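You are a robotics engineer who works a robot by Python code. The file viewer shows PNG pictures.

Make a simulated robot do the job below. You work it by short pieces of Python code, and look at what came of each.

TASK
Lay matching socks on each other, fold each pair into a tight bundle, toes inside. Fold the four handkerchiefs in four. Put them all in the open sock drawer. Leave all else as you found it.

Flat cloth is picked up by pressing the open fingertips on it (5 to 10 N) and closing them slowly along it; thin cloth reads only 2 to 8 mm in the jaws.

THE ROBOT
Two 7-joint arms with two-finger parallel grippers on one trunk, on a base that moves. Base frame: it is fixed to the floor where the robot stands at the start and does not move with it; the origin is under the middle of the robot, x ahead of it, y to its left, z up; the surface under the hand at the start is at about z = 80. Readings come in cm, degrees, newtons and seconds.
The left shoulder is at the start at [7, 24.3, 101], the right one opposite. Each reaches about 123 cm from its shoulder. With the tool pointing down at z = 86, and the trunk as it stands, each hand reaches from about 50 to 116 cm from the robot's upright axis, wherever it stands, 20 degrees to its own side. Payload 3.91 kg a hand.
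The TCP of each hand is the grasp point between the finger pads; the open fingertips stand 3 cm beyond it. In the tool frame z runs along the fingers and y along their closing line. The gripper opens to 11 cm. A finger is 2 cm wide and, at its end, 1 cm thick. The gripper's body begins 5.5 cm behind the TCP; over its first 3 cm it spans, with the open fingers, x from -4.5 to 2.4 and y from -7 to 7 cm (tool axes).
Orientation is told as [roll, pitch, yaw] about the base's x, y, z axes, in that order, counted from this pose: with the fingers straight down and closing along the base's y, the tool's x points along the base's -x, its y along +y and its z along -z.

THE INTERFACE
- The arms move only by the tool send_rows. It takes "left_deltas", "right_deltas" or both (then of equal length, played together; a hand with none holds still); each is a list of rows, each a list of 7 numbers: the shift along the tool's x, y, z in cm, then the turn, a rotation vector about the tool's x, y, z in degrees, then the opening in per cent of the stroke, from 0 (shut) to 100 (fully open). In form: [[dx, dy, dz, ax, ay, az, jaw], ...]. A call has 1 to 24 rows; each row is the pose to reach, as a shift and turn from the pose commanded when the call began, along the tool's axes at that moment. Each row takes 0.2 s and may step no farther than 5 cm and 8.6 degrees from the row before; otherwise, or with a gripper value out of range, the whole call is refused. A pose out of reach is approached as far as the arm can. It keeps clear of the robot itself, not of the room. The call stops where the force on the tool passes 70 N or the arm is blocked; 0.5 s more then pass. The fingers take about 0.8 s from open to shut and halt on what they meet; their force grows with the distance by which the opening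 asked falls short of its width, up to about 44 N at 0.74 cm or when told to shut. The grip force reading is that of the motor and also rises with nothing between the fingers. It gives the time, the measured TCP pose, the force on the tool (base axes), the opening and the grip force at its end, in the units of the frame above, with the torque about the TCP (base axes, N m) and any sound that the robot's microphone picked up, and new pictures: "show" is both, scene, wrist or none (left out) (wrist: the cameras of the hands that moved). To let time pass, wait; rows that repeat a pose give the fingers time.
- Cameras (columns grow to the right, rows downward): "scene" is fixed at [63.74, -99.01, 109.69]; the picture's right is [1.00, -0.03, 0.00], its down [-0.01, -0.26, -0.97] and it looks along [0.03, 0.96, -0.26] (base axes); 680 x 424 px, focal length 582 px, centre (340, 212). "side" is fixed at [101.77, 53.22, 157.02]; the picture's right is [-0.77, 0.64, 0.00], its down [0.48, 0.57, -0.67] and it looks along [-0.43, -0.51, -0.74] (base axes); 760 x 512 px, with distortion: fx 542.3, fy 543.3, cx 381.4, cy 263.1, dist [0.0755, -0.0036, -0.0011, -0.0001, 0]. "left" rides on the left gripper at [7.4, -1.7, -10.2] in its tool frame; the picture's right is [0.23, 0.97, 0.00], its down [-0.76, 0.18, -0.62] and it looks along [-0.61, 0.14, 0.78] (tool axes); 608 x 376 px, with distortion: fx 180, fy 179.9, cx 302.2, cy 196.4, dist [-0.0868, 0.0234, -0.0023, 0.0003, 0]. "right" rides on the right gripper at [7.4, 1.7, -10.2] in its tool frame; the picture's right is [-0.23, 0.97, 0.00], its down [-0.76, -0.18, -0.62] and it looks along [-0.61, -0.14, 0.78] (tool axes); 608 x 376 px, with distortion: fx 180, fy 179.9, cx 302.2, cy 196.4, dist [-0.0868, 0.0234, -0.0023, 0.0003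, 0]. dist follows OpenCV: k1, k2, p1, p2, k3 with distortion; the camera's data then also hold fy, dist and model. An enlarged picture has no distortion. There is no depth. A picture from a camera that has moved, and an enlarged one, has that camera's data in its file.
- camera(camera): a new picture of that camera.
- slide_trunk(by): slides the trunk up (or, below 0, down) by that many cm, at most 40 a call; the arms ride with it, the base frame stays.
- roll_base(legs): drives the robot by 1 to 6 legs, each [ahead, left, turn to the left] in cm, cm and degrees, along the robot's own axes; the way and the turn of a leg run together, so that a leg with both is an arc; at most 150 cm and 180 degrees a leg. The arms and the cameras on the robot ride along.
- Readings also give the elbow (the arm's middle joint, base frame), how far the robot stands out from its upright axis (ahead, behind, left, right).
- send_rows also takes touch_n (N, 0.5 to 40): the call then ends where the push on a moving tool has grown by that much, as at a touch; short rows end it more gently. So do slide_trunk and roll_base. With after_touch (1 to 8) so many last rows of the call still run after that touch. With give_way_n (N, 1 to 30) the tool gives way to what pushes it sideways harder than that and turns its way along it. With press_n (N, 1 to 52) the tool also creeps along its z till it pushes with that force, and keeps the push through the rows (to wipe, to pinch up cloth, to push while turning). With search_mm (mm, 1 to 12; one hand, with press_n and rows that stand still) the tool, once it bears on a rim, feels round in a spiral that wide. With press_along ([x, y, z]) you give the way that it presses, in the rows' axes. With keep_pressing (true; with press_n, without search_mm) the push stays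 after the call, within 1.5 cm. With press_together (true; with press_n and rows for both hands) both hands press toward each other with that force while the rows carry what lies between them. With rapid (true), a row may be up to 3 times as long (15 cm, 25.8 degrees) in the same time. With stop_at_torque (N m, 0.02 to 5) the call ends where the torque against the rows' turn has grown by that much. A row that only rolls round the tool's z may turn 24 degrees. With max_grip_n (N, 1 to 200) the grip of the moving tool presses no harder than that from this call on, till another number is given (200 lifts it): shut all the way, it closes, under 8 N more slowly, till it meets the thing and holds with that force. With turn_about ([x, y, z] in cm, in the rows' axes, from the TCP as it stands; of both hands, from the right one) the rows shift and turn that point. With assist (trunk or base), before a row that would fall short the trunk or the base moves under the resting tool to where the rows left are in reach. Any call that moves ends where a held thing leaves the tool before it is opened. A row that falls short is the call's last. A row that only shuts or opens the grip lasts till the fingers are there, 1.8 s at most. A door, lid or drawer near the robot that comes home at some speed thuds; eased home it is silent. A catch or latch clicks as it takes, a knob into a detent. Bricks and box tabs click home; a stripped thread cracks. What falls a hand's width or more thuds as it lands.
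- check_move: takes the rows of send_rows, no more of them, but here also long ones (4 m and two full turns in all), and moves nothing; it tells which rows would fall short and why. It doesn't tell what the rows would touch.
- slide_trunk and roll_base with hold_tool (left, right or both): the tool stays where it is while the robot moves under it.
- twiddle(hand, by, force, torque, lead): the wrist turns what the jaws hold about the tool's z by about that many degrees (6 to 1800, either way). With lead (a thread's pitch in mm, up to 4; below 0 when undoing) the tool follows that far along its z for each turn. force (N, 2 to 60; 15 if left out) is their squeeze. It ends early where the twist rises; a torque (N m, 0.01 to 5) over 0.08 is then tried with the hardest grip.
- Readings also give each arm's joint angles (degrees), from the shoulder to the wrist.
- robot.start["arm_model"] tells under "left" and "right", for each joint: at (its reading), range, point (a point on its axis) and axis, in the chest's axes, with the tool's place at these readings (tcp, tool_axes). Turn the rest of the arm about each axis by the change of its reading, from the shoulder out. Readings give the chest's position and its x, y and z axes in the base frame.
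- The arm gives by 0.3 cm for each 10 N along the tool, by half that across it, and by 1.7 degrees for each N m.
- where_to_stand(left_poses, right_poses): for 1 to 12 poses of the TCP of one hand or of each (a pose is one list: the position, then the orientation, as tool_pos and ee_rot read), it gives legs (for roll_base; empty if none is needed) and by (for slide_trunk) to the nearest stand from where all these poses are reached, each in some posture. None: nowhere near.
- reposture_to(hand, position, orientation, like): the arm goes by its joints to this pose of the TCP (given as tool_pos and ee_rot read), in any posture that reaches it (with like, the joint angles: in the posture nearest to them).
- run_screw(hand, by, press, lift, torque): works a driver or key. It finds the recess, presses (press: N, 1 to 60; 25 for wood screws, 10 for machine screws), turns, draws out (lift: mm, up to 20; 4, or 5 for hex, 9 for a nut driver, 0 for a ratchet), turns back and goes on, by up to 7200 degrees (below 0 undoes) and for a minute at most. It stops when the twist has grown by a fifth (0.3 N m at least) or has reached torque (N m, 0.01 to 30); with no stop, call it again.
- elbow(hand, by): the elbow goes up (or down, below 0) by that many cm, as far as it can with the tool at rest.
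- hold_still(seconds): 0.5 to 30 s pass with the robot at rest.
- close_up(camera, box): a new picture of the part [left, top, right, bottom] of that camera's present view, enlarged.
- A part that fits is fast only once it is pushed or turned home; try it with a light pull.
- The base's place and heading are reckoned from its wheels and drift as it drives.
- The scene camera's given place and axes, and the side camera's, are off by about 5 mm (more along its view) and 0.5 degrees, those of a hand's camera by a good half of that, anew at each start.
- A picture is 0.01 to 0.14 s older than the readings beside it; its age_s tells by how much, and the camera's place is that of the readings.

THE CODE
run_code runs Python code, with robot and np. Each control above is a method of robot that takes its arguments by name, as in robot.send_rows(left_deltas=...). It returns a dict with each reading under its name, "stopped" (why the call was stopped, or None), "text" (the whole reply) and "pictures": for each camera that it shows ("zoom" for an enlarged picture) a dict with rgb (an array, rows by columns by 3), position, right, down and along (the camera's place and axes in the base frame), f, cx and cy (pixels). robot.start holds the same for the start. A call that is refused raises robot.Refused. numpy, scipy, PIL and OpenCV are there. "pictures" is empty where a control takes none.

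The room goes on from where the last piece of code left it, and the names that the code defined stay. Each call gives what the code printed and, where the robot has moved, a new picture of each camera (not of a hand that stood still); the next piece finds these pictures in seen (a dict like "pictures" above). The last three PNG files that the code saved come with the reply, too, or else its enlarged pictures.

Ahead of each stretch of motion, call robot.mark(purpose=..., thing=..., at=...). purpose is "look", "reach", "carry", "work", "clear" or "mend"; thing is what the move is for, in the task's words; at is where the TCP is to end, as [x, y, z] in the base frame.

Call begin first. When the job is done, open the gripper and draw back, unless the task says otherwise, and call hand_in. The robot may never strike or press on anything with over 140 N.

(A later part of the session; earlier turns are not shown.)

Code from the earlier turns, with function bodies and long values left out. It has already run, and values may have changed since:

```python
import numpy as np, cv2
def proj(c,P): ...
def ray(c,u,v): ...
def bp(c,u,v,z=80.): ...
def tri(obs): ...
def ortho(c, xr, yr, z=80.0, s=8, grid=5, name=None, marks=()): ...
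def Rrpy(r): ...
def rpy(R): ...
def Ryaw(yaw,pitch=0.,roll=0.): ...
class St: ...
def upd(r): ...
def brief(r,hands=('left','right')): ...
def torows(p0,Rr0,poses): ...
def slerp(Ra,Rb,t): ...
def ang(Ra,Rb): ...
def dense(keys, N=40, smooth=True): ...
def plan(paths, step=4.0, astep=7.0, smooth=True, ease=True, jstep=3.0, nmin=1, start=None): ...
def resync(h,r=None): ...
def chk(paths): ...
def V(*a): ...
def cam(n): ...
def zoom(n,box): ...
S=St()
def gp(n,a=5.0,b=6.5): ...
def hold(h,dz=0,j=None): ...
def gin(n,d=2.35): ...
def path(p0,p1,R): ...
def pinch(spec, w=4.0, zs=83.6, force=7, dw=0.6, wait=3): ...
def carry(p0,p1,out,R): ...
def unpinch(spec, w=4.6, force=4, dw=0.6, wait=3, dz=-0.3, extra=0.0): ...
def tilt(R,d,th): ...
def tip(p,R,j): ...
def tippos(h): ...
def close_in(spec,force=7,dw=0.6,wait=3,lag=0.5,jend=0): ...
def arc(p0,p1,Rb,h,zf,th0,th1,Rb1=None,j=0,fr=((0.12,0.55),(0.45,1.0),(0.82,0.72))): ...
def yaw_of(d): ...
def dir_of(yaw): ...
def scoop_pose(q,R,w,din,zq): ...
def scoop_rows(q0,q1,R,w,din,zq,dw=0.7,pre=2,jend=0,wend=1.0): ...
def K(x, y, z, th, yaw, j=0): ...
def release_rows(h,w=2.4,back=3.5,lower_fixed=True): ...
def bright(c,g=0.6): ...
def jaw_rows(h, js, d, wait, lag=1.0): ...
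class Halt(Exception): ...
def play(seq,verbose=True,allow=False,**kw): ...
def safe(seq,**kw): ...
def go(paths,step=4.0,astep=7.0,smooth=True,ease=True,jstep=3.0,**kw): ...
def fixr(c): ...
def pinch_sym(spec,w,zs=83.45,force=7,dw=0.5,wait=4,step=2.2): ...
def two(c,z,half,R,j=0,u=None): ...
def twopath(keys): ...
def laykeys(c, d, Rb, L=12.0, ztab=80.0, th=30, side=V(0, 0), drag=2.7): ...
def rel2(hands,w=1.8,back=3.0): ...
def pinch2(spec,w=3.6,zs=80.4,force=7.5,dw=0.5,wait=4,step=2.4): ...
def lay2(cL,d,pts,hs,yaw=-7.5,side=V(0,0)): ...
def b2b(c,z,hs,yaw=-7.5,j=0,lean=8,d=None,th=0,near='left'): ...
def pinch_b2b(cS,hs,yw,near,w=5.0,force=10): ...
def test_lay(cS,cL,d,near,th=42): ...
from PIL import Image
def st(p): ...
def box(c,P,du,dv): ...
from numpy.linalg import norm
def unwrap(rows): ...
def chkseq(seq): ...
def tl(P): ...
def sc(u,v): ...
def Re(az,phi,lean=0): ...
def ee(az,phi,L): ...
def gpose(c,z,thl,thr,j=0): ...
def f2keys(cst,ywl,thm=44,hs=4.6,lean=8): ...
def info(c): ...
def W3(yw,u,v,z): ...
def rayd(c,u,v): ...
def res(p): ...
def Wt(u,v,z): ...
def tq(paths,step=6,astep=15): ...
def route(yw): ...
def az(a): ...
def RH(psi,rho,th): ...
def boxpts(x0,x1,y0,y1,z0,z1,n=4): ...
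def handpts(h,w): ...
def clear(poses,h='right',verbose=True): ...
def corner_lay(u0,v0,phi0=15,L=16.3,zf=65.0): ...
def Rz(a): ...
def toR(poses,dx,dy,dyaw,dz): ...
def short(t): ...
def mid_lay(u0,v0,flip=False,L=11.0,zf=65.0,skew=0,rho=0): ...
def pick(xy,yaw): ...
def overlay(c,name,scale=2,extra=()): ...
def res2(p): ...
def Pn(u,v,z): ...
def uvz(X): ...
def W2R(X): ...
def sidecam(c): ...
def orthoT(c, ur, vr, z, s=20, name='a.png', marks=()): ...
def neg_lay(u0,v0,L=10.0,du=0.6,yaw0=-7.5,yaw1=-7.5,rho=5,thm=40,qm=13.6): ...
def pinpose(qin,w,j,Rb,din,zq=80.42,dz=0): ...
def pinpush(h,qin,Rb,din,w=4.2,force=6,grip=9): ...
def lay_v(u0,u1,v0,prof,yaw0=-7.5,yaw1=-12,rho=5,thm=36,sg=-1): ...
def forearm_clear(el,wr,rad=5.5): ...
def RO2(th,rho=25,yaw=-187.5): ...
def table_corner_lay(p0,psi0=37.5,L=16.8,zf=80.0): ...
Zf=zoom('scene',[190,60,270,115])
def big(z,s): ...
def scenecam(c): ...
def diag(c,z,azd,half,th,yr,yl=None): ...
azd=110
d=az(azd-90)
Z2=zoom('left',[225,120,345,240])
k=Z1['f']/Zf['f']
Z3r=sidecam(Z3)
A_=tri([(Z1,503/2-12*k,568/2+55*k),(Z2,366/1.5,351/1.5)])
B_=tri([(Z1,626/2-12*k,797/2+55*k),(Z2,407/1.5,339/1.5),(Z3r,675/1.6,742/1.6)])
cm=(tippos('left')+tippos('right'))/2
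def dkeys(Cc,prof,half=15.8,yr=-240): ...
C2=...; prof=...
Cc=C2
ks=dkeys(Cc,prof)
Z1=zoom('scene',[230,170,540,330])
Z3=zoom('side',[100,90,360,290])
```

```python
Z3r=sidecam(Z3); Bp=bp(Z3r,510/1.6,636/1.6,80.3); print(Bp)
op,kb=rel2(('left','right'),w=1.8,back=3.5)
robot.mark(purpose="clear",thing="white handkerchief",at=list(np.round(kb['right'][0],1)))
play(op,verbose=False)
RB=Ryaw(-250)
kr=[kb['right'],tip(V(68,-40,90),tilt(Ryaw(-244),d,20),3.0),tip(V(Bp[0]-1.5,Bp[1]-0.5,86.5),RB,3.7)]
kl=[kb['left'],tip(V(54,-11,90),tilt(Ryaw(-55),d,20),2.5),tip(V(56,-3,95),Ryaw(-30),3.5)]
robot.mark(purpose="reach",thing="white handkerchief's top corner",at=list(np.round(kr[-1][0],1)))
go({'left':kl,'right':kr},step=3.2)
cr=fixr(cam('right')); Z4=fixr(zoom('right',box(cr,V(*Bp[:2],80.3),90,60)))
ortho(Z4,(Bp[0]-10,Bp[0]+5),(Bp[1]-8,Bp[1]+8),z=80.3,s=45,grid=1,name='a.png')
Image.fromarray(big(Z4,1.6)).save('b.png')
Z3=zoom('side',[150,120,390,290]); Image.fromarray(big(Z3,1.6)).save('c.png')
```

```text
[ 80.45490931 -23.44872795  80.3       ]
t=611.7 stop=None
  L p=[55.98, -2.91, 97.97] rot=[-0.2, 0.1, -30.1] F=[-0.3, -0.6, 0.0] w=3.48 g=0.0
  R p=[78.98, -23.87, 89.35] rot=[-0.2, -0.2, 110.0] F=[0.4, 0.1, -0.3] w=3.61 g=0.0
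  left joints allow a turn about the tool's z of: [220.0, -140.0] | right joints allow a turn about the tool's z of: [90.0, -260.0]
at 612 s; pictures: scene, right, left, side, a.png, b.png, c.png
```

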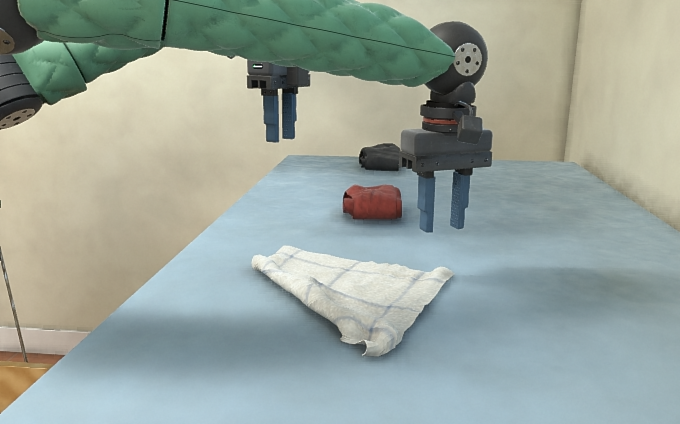

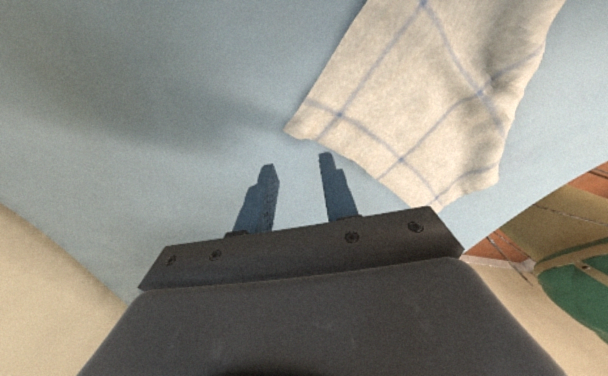

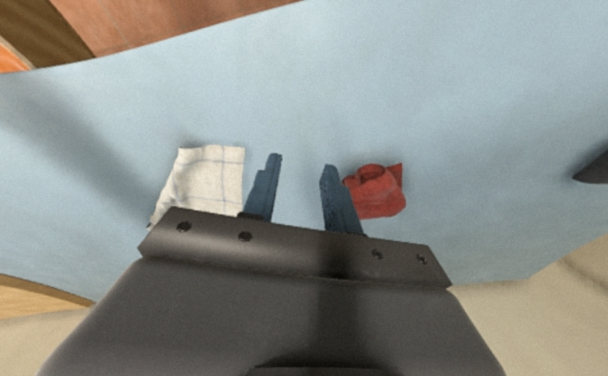

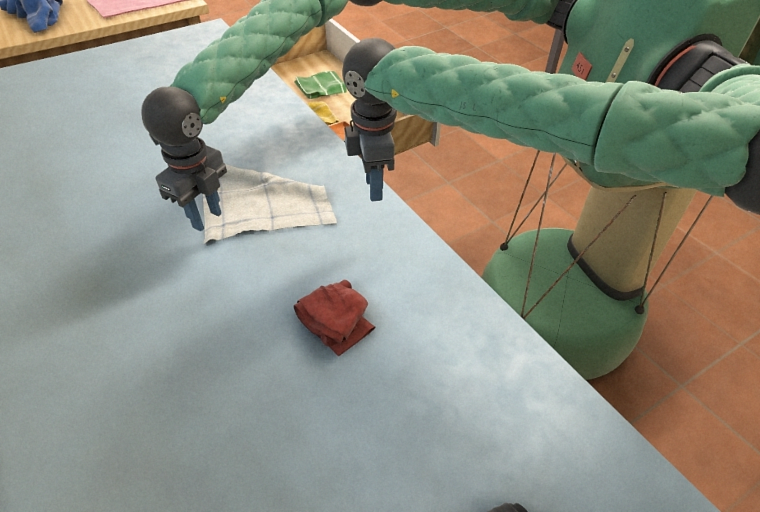

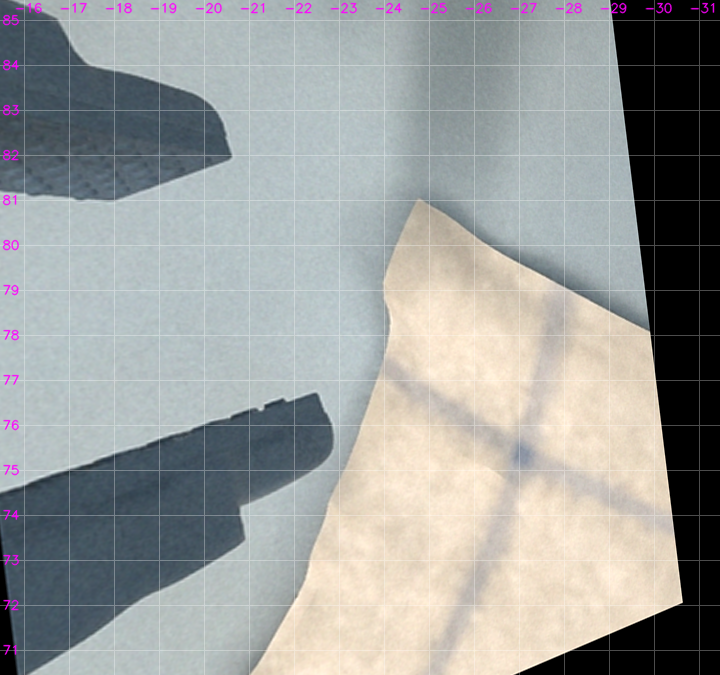

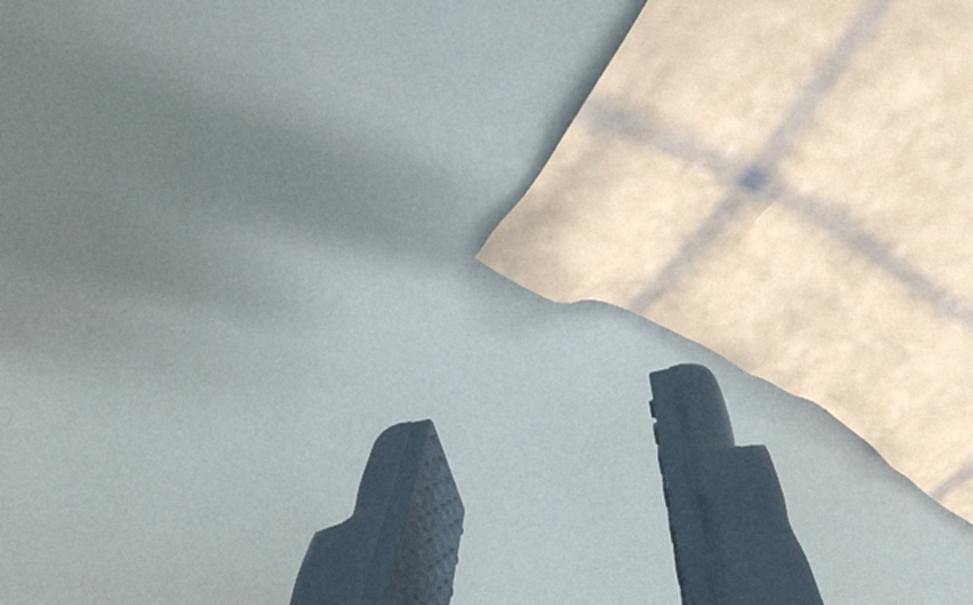

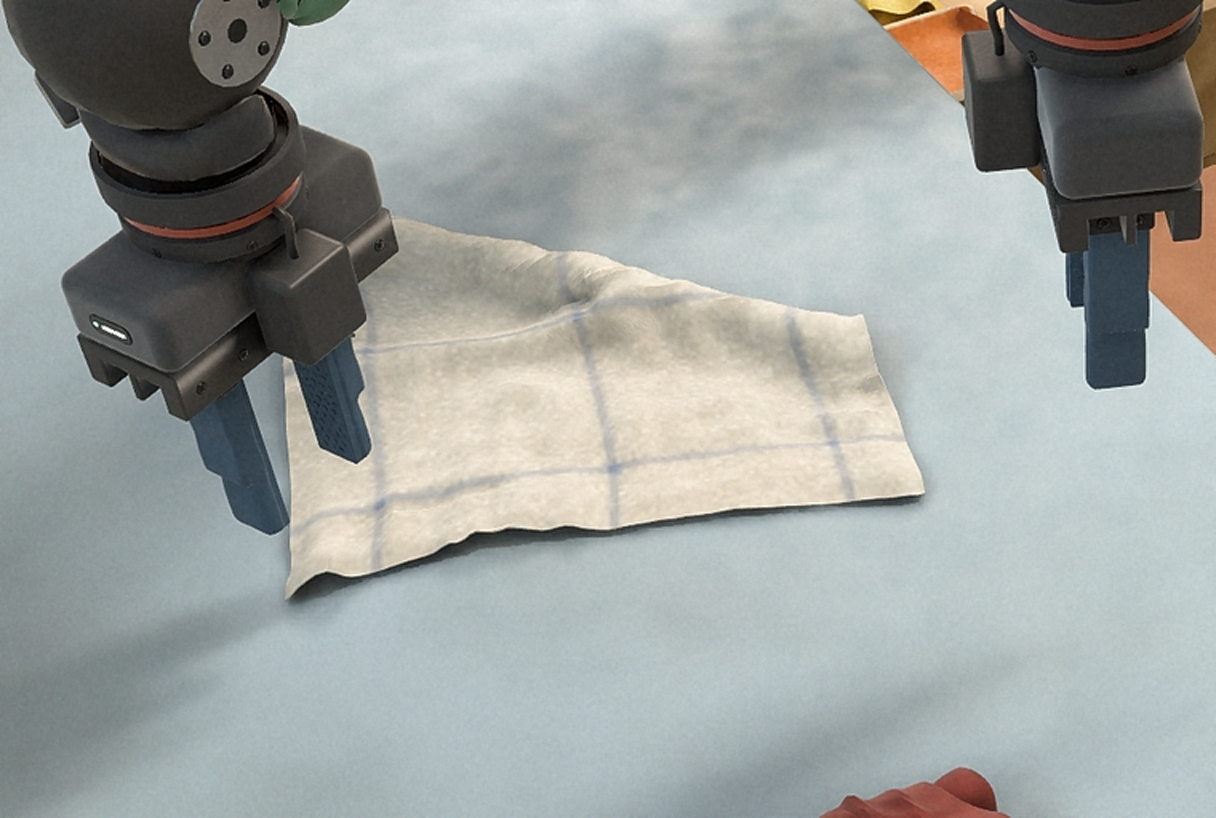

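```python
cl=cam('left'); Z2=zoom('left',[140,120,270,225])
ortho(Z2,(48,68),(-24,-6),z=80.3,s=40,grid=1,name='a.png')
ortho(sidecam(Z3),(48,86),(-48,-6),z=80.3,s=20,grid=2,name='b.png')
Z1=zoom('scene',[240,235,470,370]); Image.fromarray(big(Z1,1.8)).save('c.png')
```

```text
at 612 s; pictures: a.png, b.png, c.png
```

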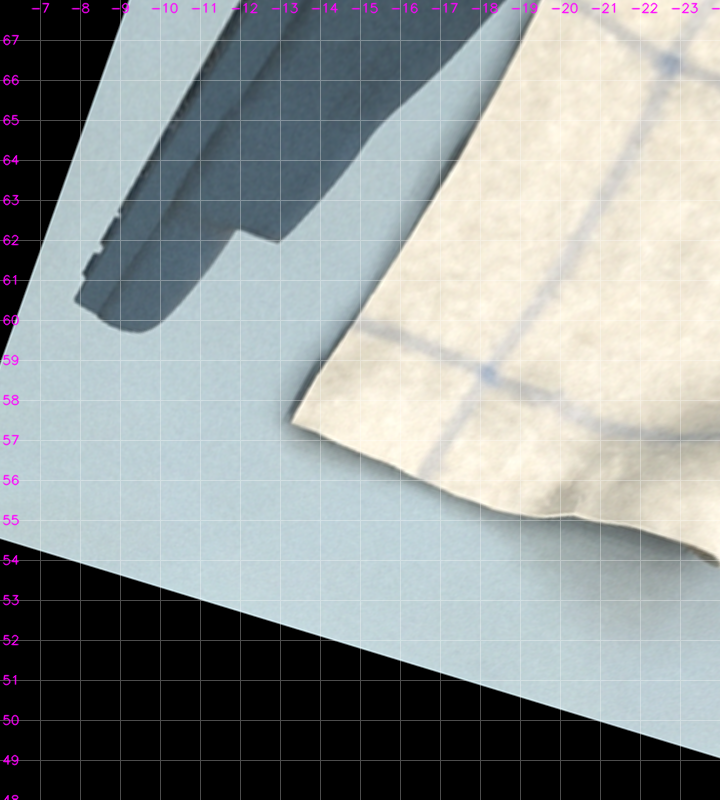

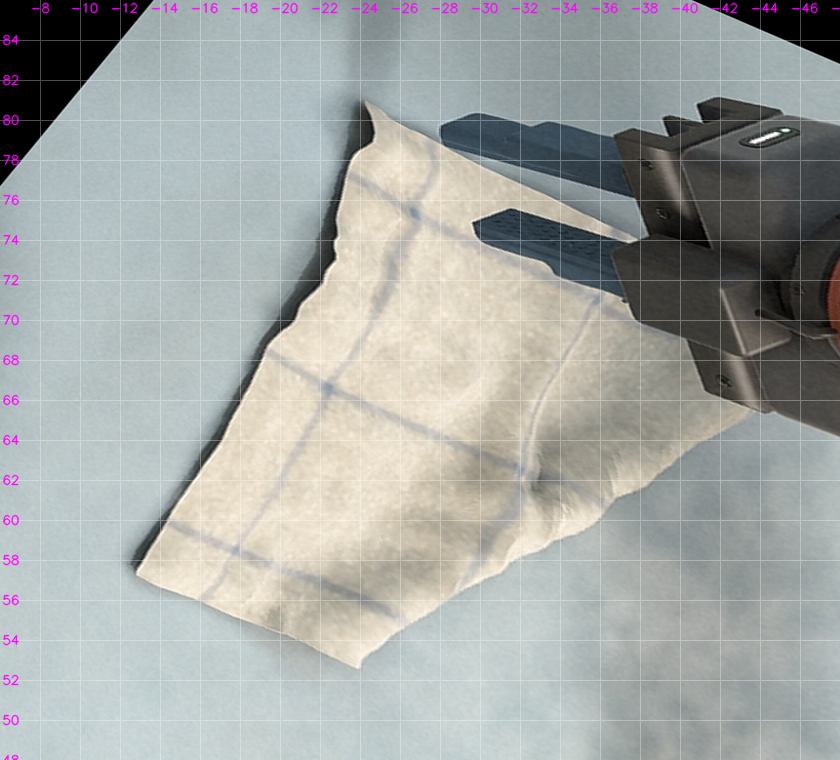

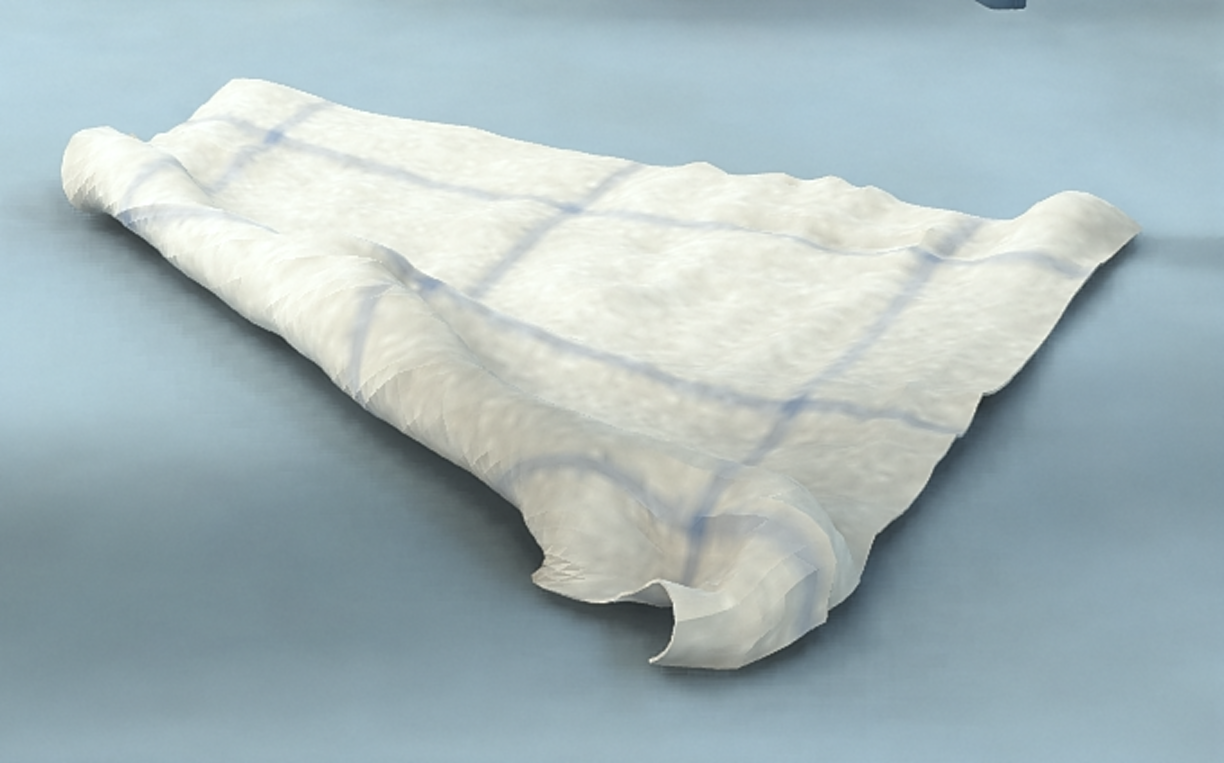

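```python
Dp=V(57.45,-13.3); Bp=V(81.0,-24.7)
cD=Dp+1.55*az(-114)+0.4*az(-24); cB=Bp+1.55*az(-119)+0.4*az(151)
RD=Ryaw(-24); RB=Ryaw(-209)
fw=az(-20); lf=az(70); AX=V(-19.67,3.5)
def pr(r,l=0): return AX+r*fw+l*lf
hs=norm(cD-cB)/2-0.1; print(hs*2)
def held(c,z,a_,th=0,hs=hs):
    # a_: azimuth from the right hand to the left hand
    RL=Ryaw(a_-180); RR=Ryaw(a_-360)
    if th: RL=tilt(RL,az(a_-90),th); RR=tilt(RR,az(a_-90),th)
    return tip(V(*(c+hs*az(a_)),z),RL,0),tip(V(*(c-hs*az(a_)),z),RR,0)
c0=(cD+cB)/2; print(c0,np.degrees(np.arctan2(*(cD-cB)[::-1])))
lift=[held(c0+V(-0.6,-1.3),85,153),held(c0+V(-1.5,-5),94,140),held(V(70,-27.5),103,110),held(pr(100),109.5,78,6),held(pr(102),109.3,70,10)]
lay=[held(pr(102-s),z,70,th) for s,z,th in [(0.8,106.5,12),(7,100.3,16),(15,93.5,22),(22,87.8,28),(27.5,84,33),(29.3,82.3,35),(29.3,81.2,35)]]
pre=[(tip(V(*cD,82),RD,3.7),tip(V(*cB,82),RB,3.7))]
print(tq(twopath(pre+lift+lay),5,12))
```

```text
25.02975278662008
[ 68.5418368  -20.37021341] 154.1942650942806
(True, '')
at 612 s; pictures: scene, side
```

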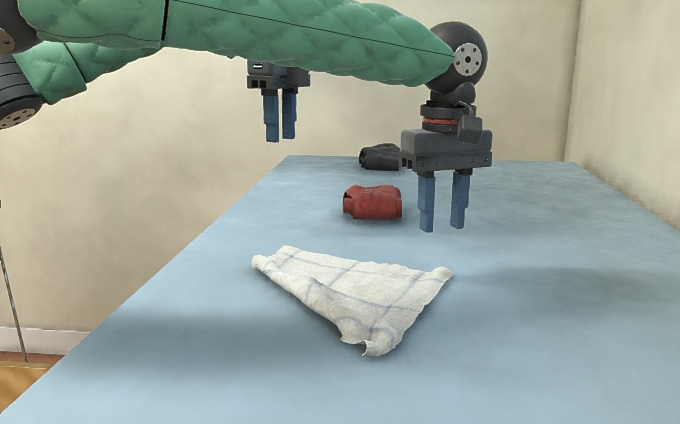

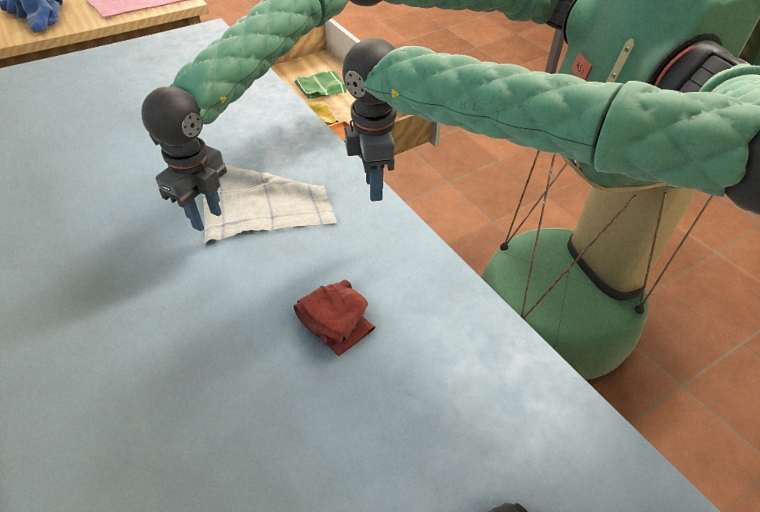

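```python
robot.mark(purpose="reach",thing="white handkerchief's two corners",at=list(np.round(tip(V(*cD,80.4),RD,0)[0],1)))
go({'left':[tip(V(*(cD+V(-0.3,1.5)),86),RD,3.7),tip(V(*cD,83),RD,3.7)],'right':[tip(V(*(cB+V(-0.2,0.3)),84.5),Ryaw(-218),3.7),tip(V(*cB,83),RB,3.7)]},step=3.0,verbose=False)
r=pinch2({'left':(cD,RD),'right':(cB,RB)},w=3.7)
Z1=zoom('scene',[240,215,480,370]); Image.fromarray(big(Z1,1.8)).save('a.png')
Z2=zoom('left',[240,110,360,200]); Z4=zoom('right',[240,110,360,200]); Image.fromarray(np.hstack([Z2['rgb'],Z4['rgb']])).save('b.png')
```

```text
t=624.1 stop=None
  L p=[57.21, -14.79, 83.1] rot=[-0.2, -0.1, -24.1] F=[-0.3, -0.4, 7.2] w=0.22 g=6.0
  R p=[79.87, -25.99, 83.12] rot=[-0.2, -0.1, 150.9] F=[-0.1, 0.2, 8.2] w=0.64 g=26.9
  left joints allow a turn about the tool's z of: [230.0, -130.0] | right joints allow a turn about the tool's z of: [130.0, -210.0]
at 624 s; pictures: scene, right, left, side, a.png, b.png
```

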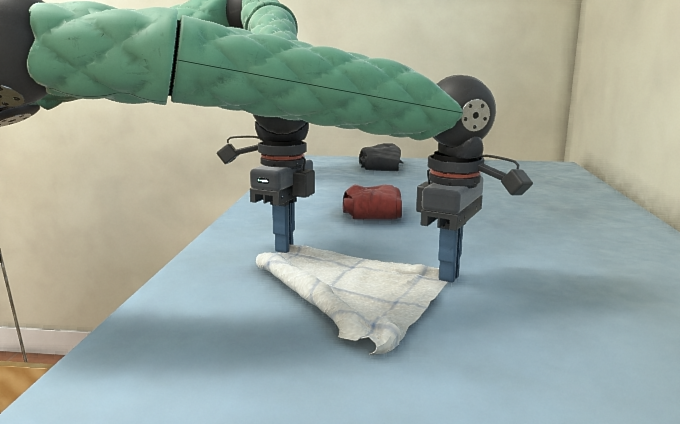

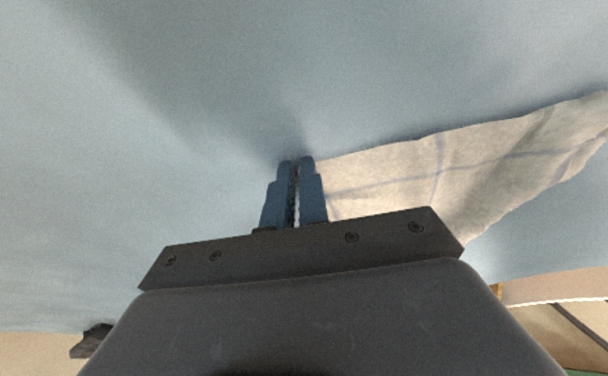

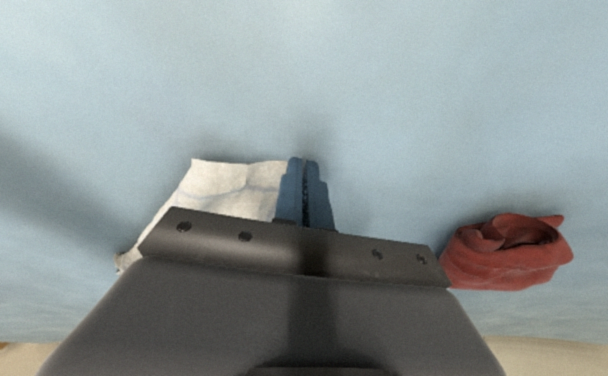

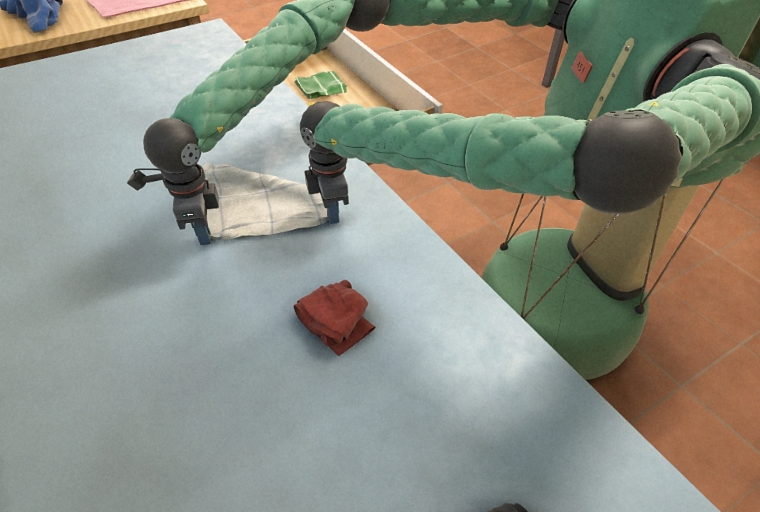

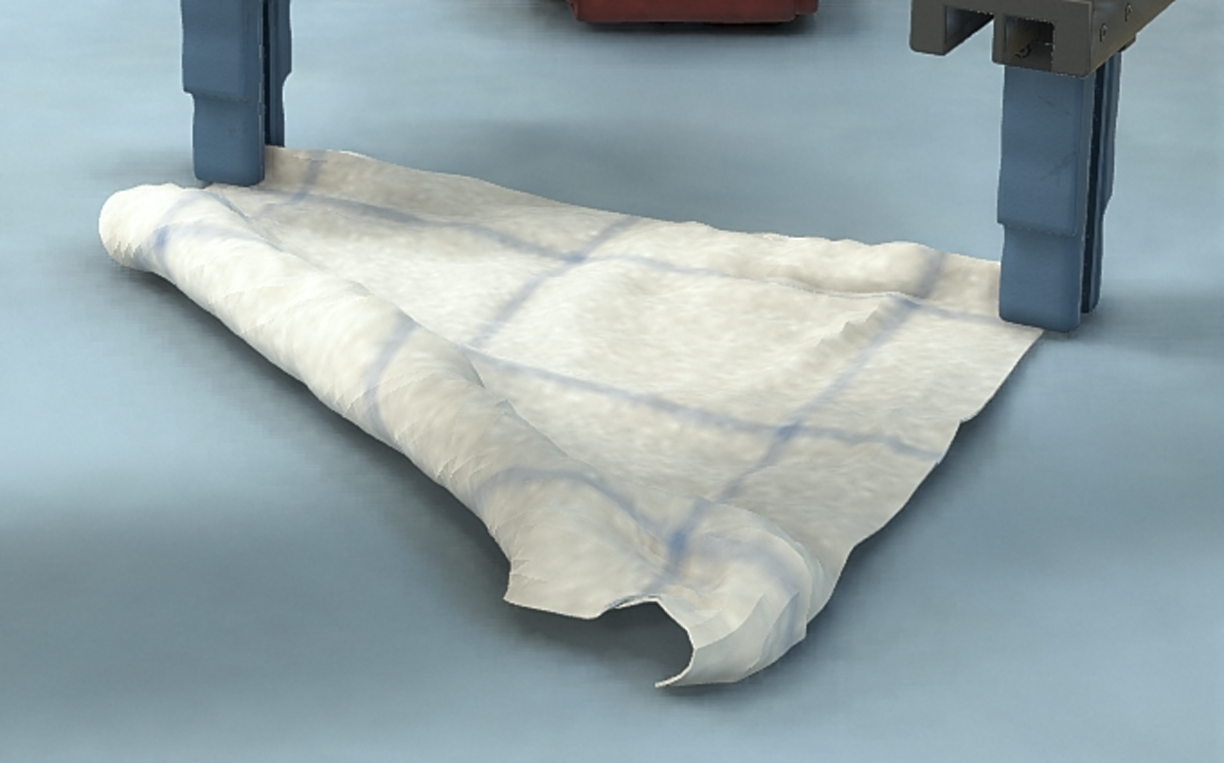

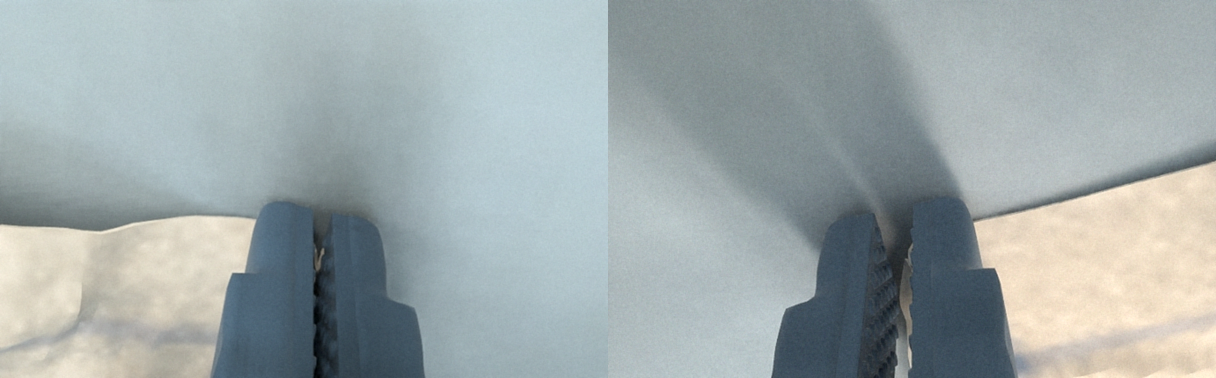

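```python
robot.mark(purpose="mend",thing="white handkerchief: hang it open",at=list(np.round(lift[-1][0][0],1)))
r=play({h:[hold(h,0.05,0),hold(h,0.25,0),hold(h,0.6,0)] for h in ('left','right')})
if S.w['right']>0.11 and S.w['right']<0.45 and S.w['left']>0.11:
    go(twopath(lift),step=3.0,astep=6)
    Z1=zoom('scene',[280,0,540,300]); Image.fromarray(big(Z1,1.8)).save('a.png')
    Z3=zoom('side',[60,40,330,250]); Image.fromarray(big(Z3,1.5)).save('b.png')
```

```text
t=625.2 stop=None
  L p=[57.19, -14.74, 83.37] rot=[-0.1, 0.1, -24.1] F=[0.1, -0.5, 0.0] w=0.22 g=6.0
  R p=[79.87, -25.93, 83.25] rot=[-0.4, -0.2, 151.0] F=[0.3, -0.4, -0.5] w=0.64 g=27.0
  left joints allow a turn about the tool's z of: [230.0, -130.0] | right joints allow a turn about the tool's z of: [130.0, -210.0]
at 625 s; pictures: scene, side
```

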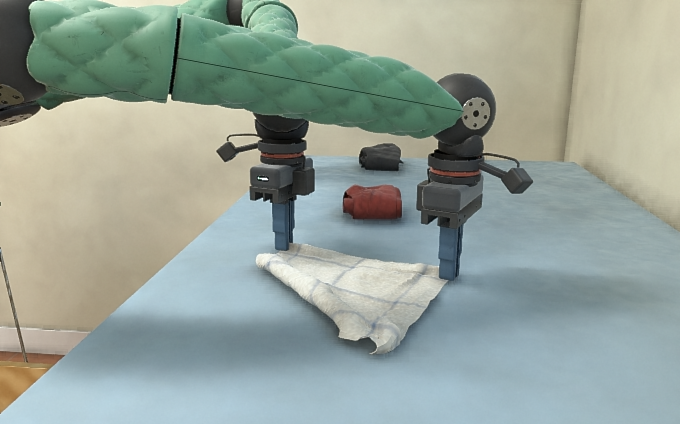

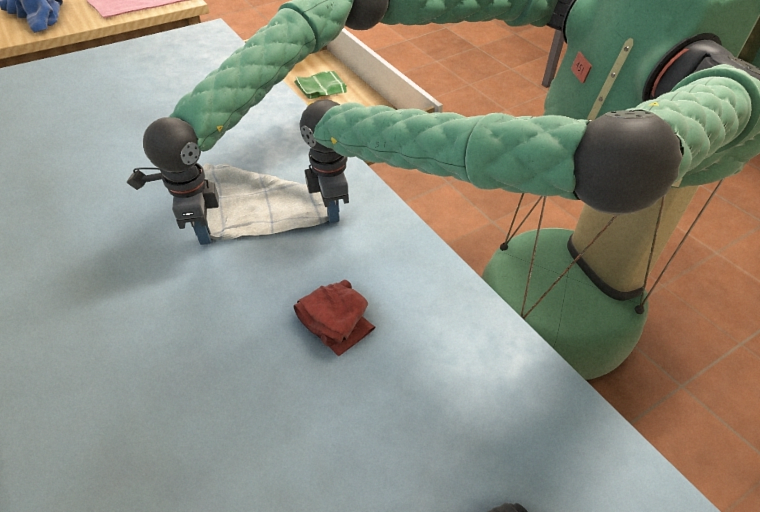

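```python
Z4=zoom('right',[270,145,330,205]); Image.fromarray(big(Z4,2)).save('a.png')
Z1=zoom('scene',[420,245,490,295]); Image.fromarray(big(Z1,1.5)).save('b.png')
Z3=zoom('side',[175,205,250,260]); Image.fromarray(big(Z3,1.4)).save('c.png')
```

```text
at 625 s; pictures: a.png, b.png, c.png
```

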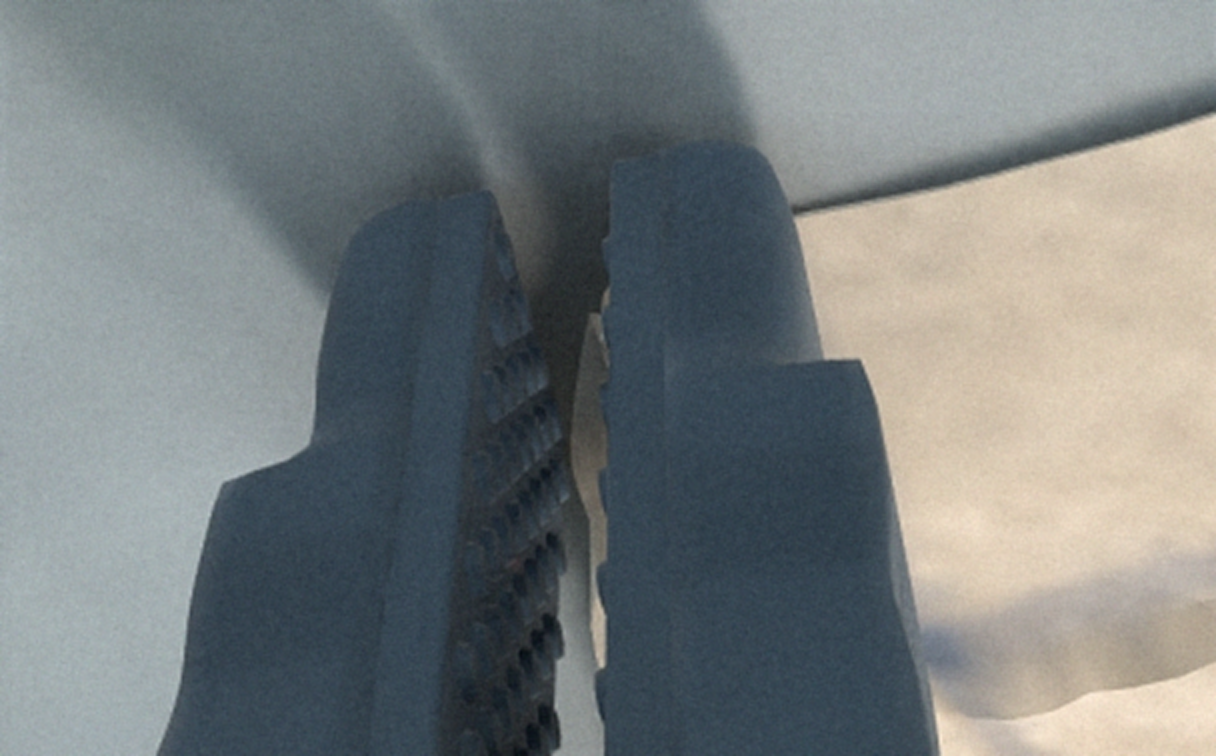

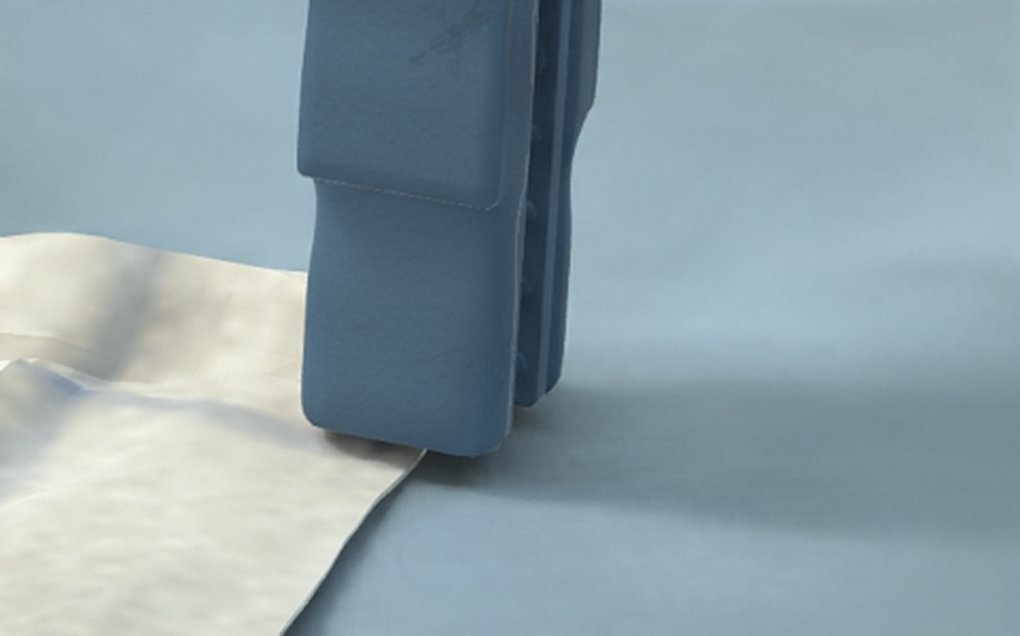

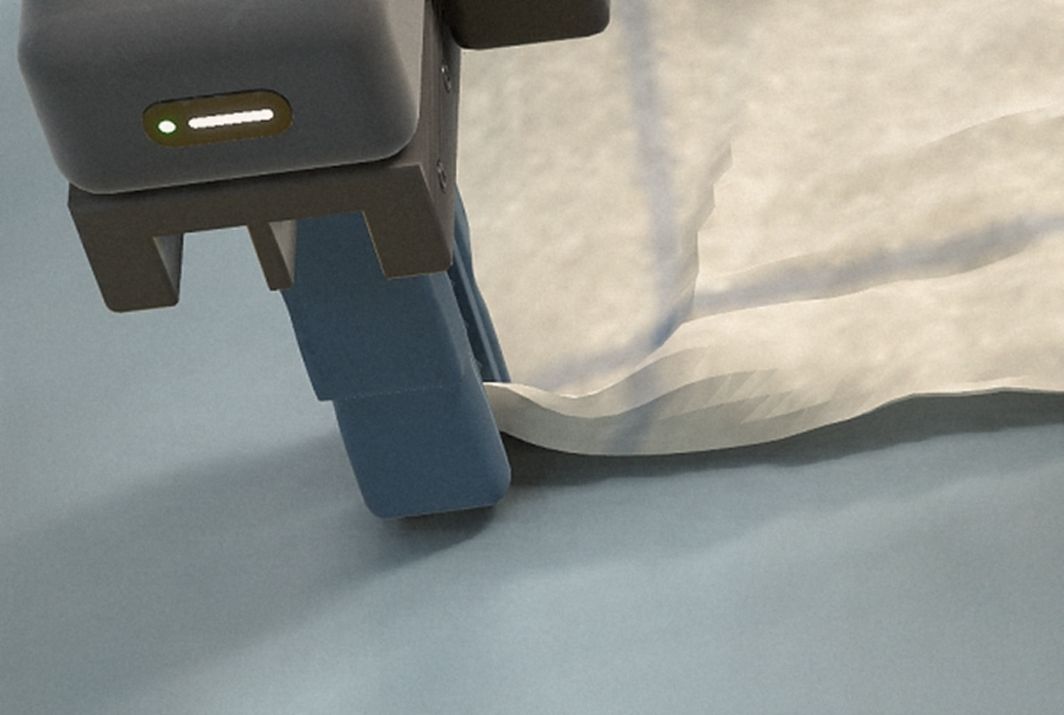

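```python
r=go(twopath(lift[:1]),step=1.6,astep=6)
Z1=zoom('scene',[240,190,480,370]); Image.fromarray(big(Z1,1.6)).save('a.png')
```

```text
t=627.0 stop=None
  L p=[56.79, -15.98, 87.87] rot=[0.3, 0.1, -27.0] F=[-0.2, -0.5, -0.1] w=0.22 g=6.0
  R p=[79.09, -27.29, 87.85] rot=[0.0, 0.0, 153.2] F=[0.4, -0.3, 0.2] w=0.22 g=9.9
  left joints allow a turn about the tool's z of: [230.0, -130.0] | right joints allow a turn about the tool's z of: [130.0, -210.0]
at 627 s; pictures: scene, right, left, side, a.png
```

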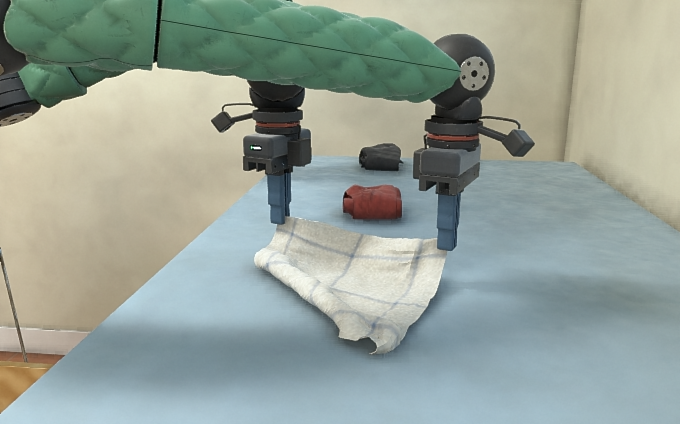

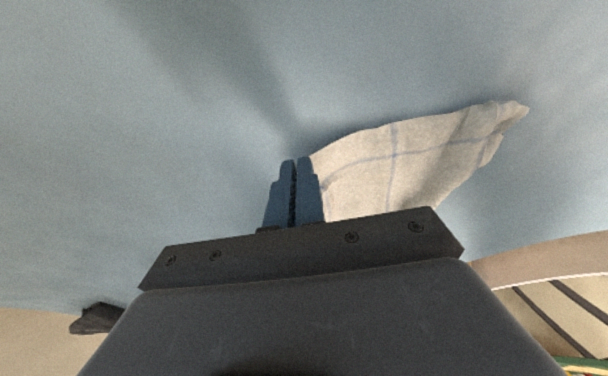

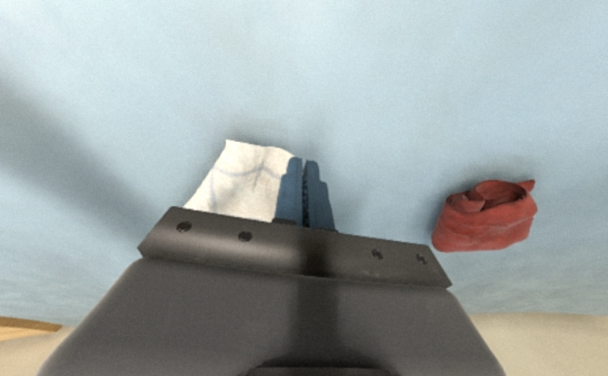

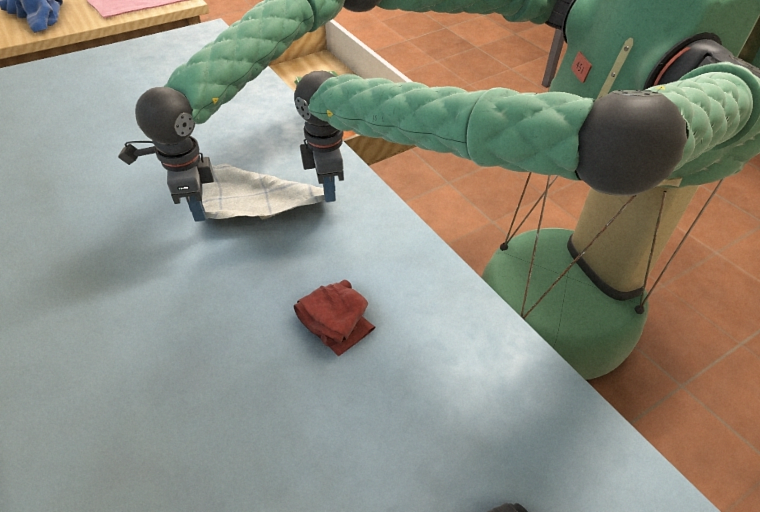

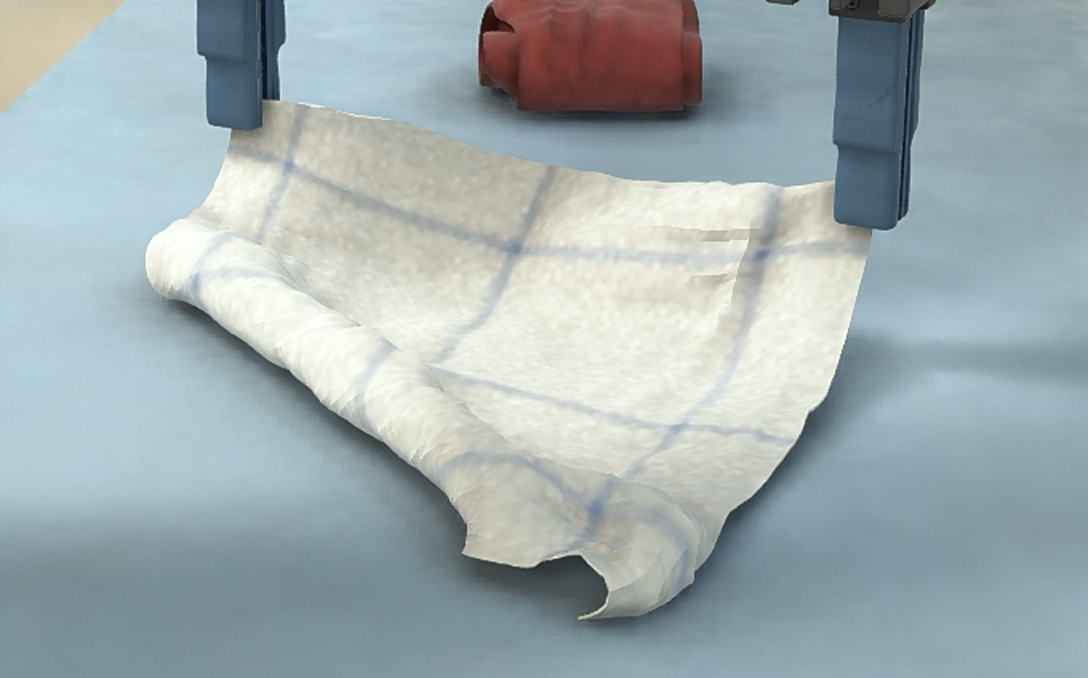

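```python
go(twopath(lift[1:]),step=2.8,astep=6)
Z1=zoom('scene',[280,0,540,300]); Image.fromarray(big(Z1,1.8)).save('a.png')
Z3=zoom('side',[60,40,330,250]); Image.fromarray(big(Z3,1.5)).save('b.png')
```

```text
t=631.7 stop=None
  L p=[79.95, -19.6, 112.13] rot=[10.0, 0.2, -109.8] F=[-0.3, -0.7, -0.3] w=0.22 g=6.0
  R p=[71.4, -42.92, 112.0] rot=[-10.1, 0.1, 70.0] F=[0.5, 0.7, 0.1] w=0.22 g=9.4
  left joints allow a turn about the tool's z of: [110.0, -230.0] | right joints allow a turn about the tool's z of: [60.0, -290.0]
at 633 s; pictures: scene, right, left, side, a.png, b.png
```

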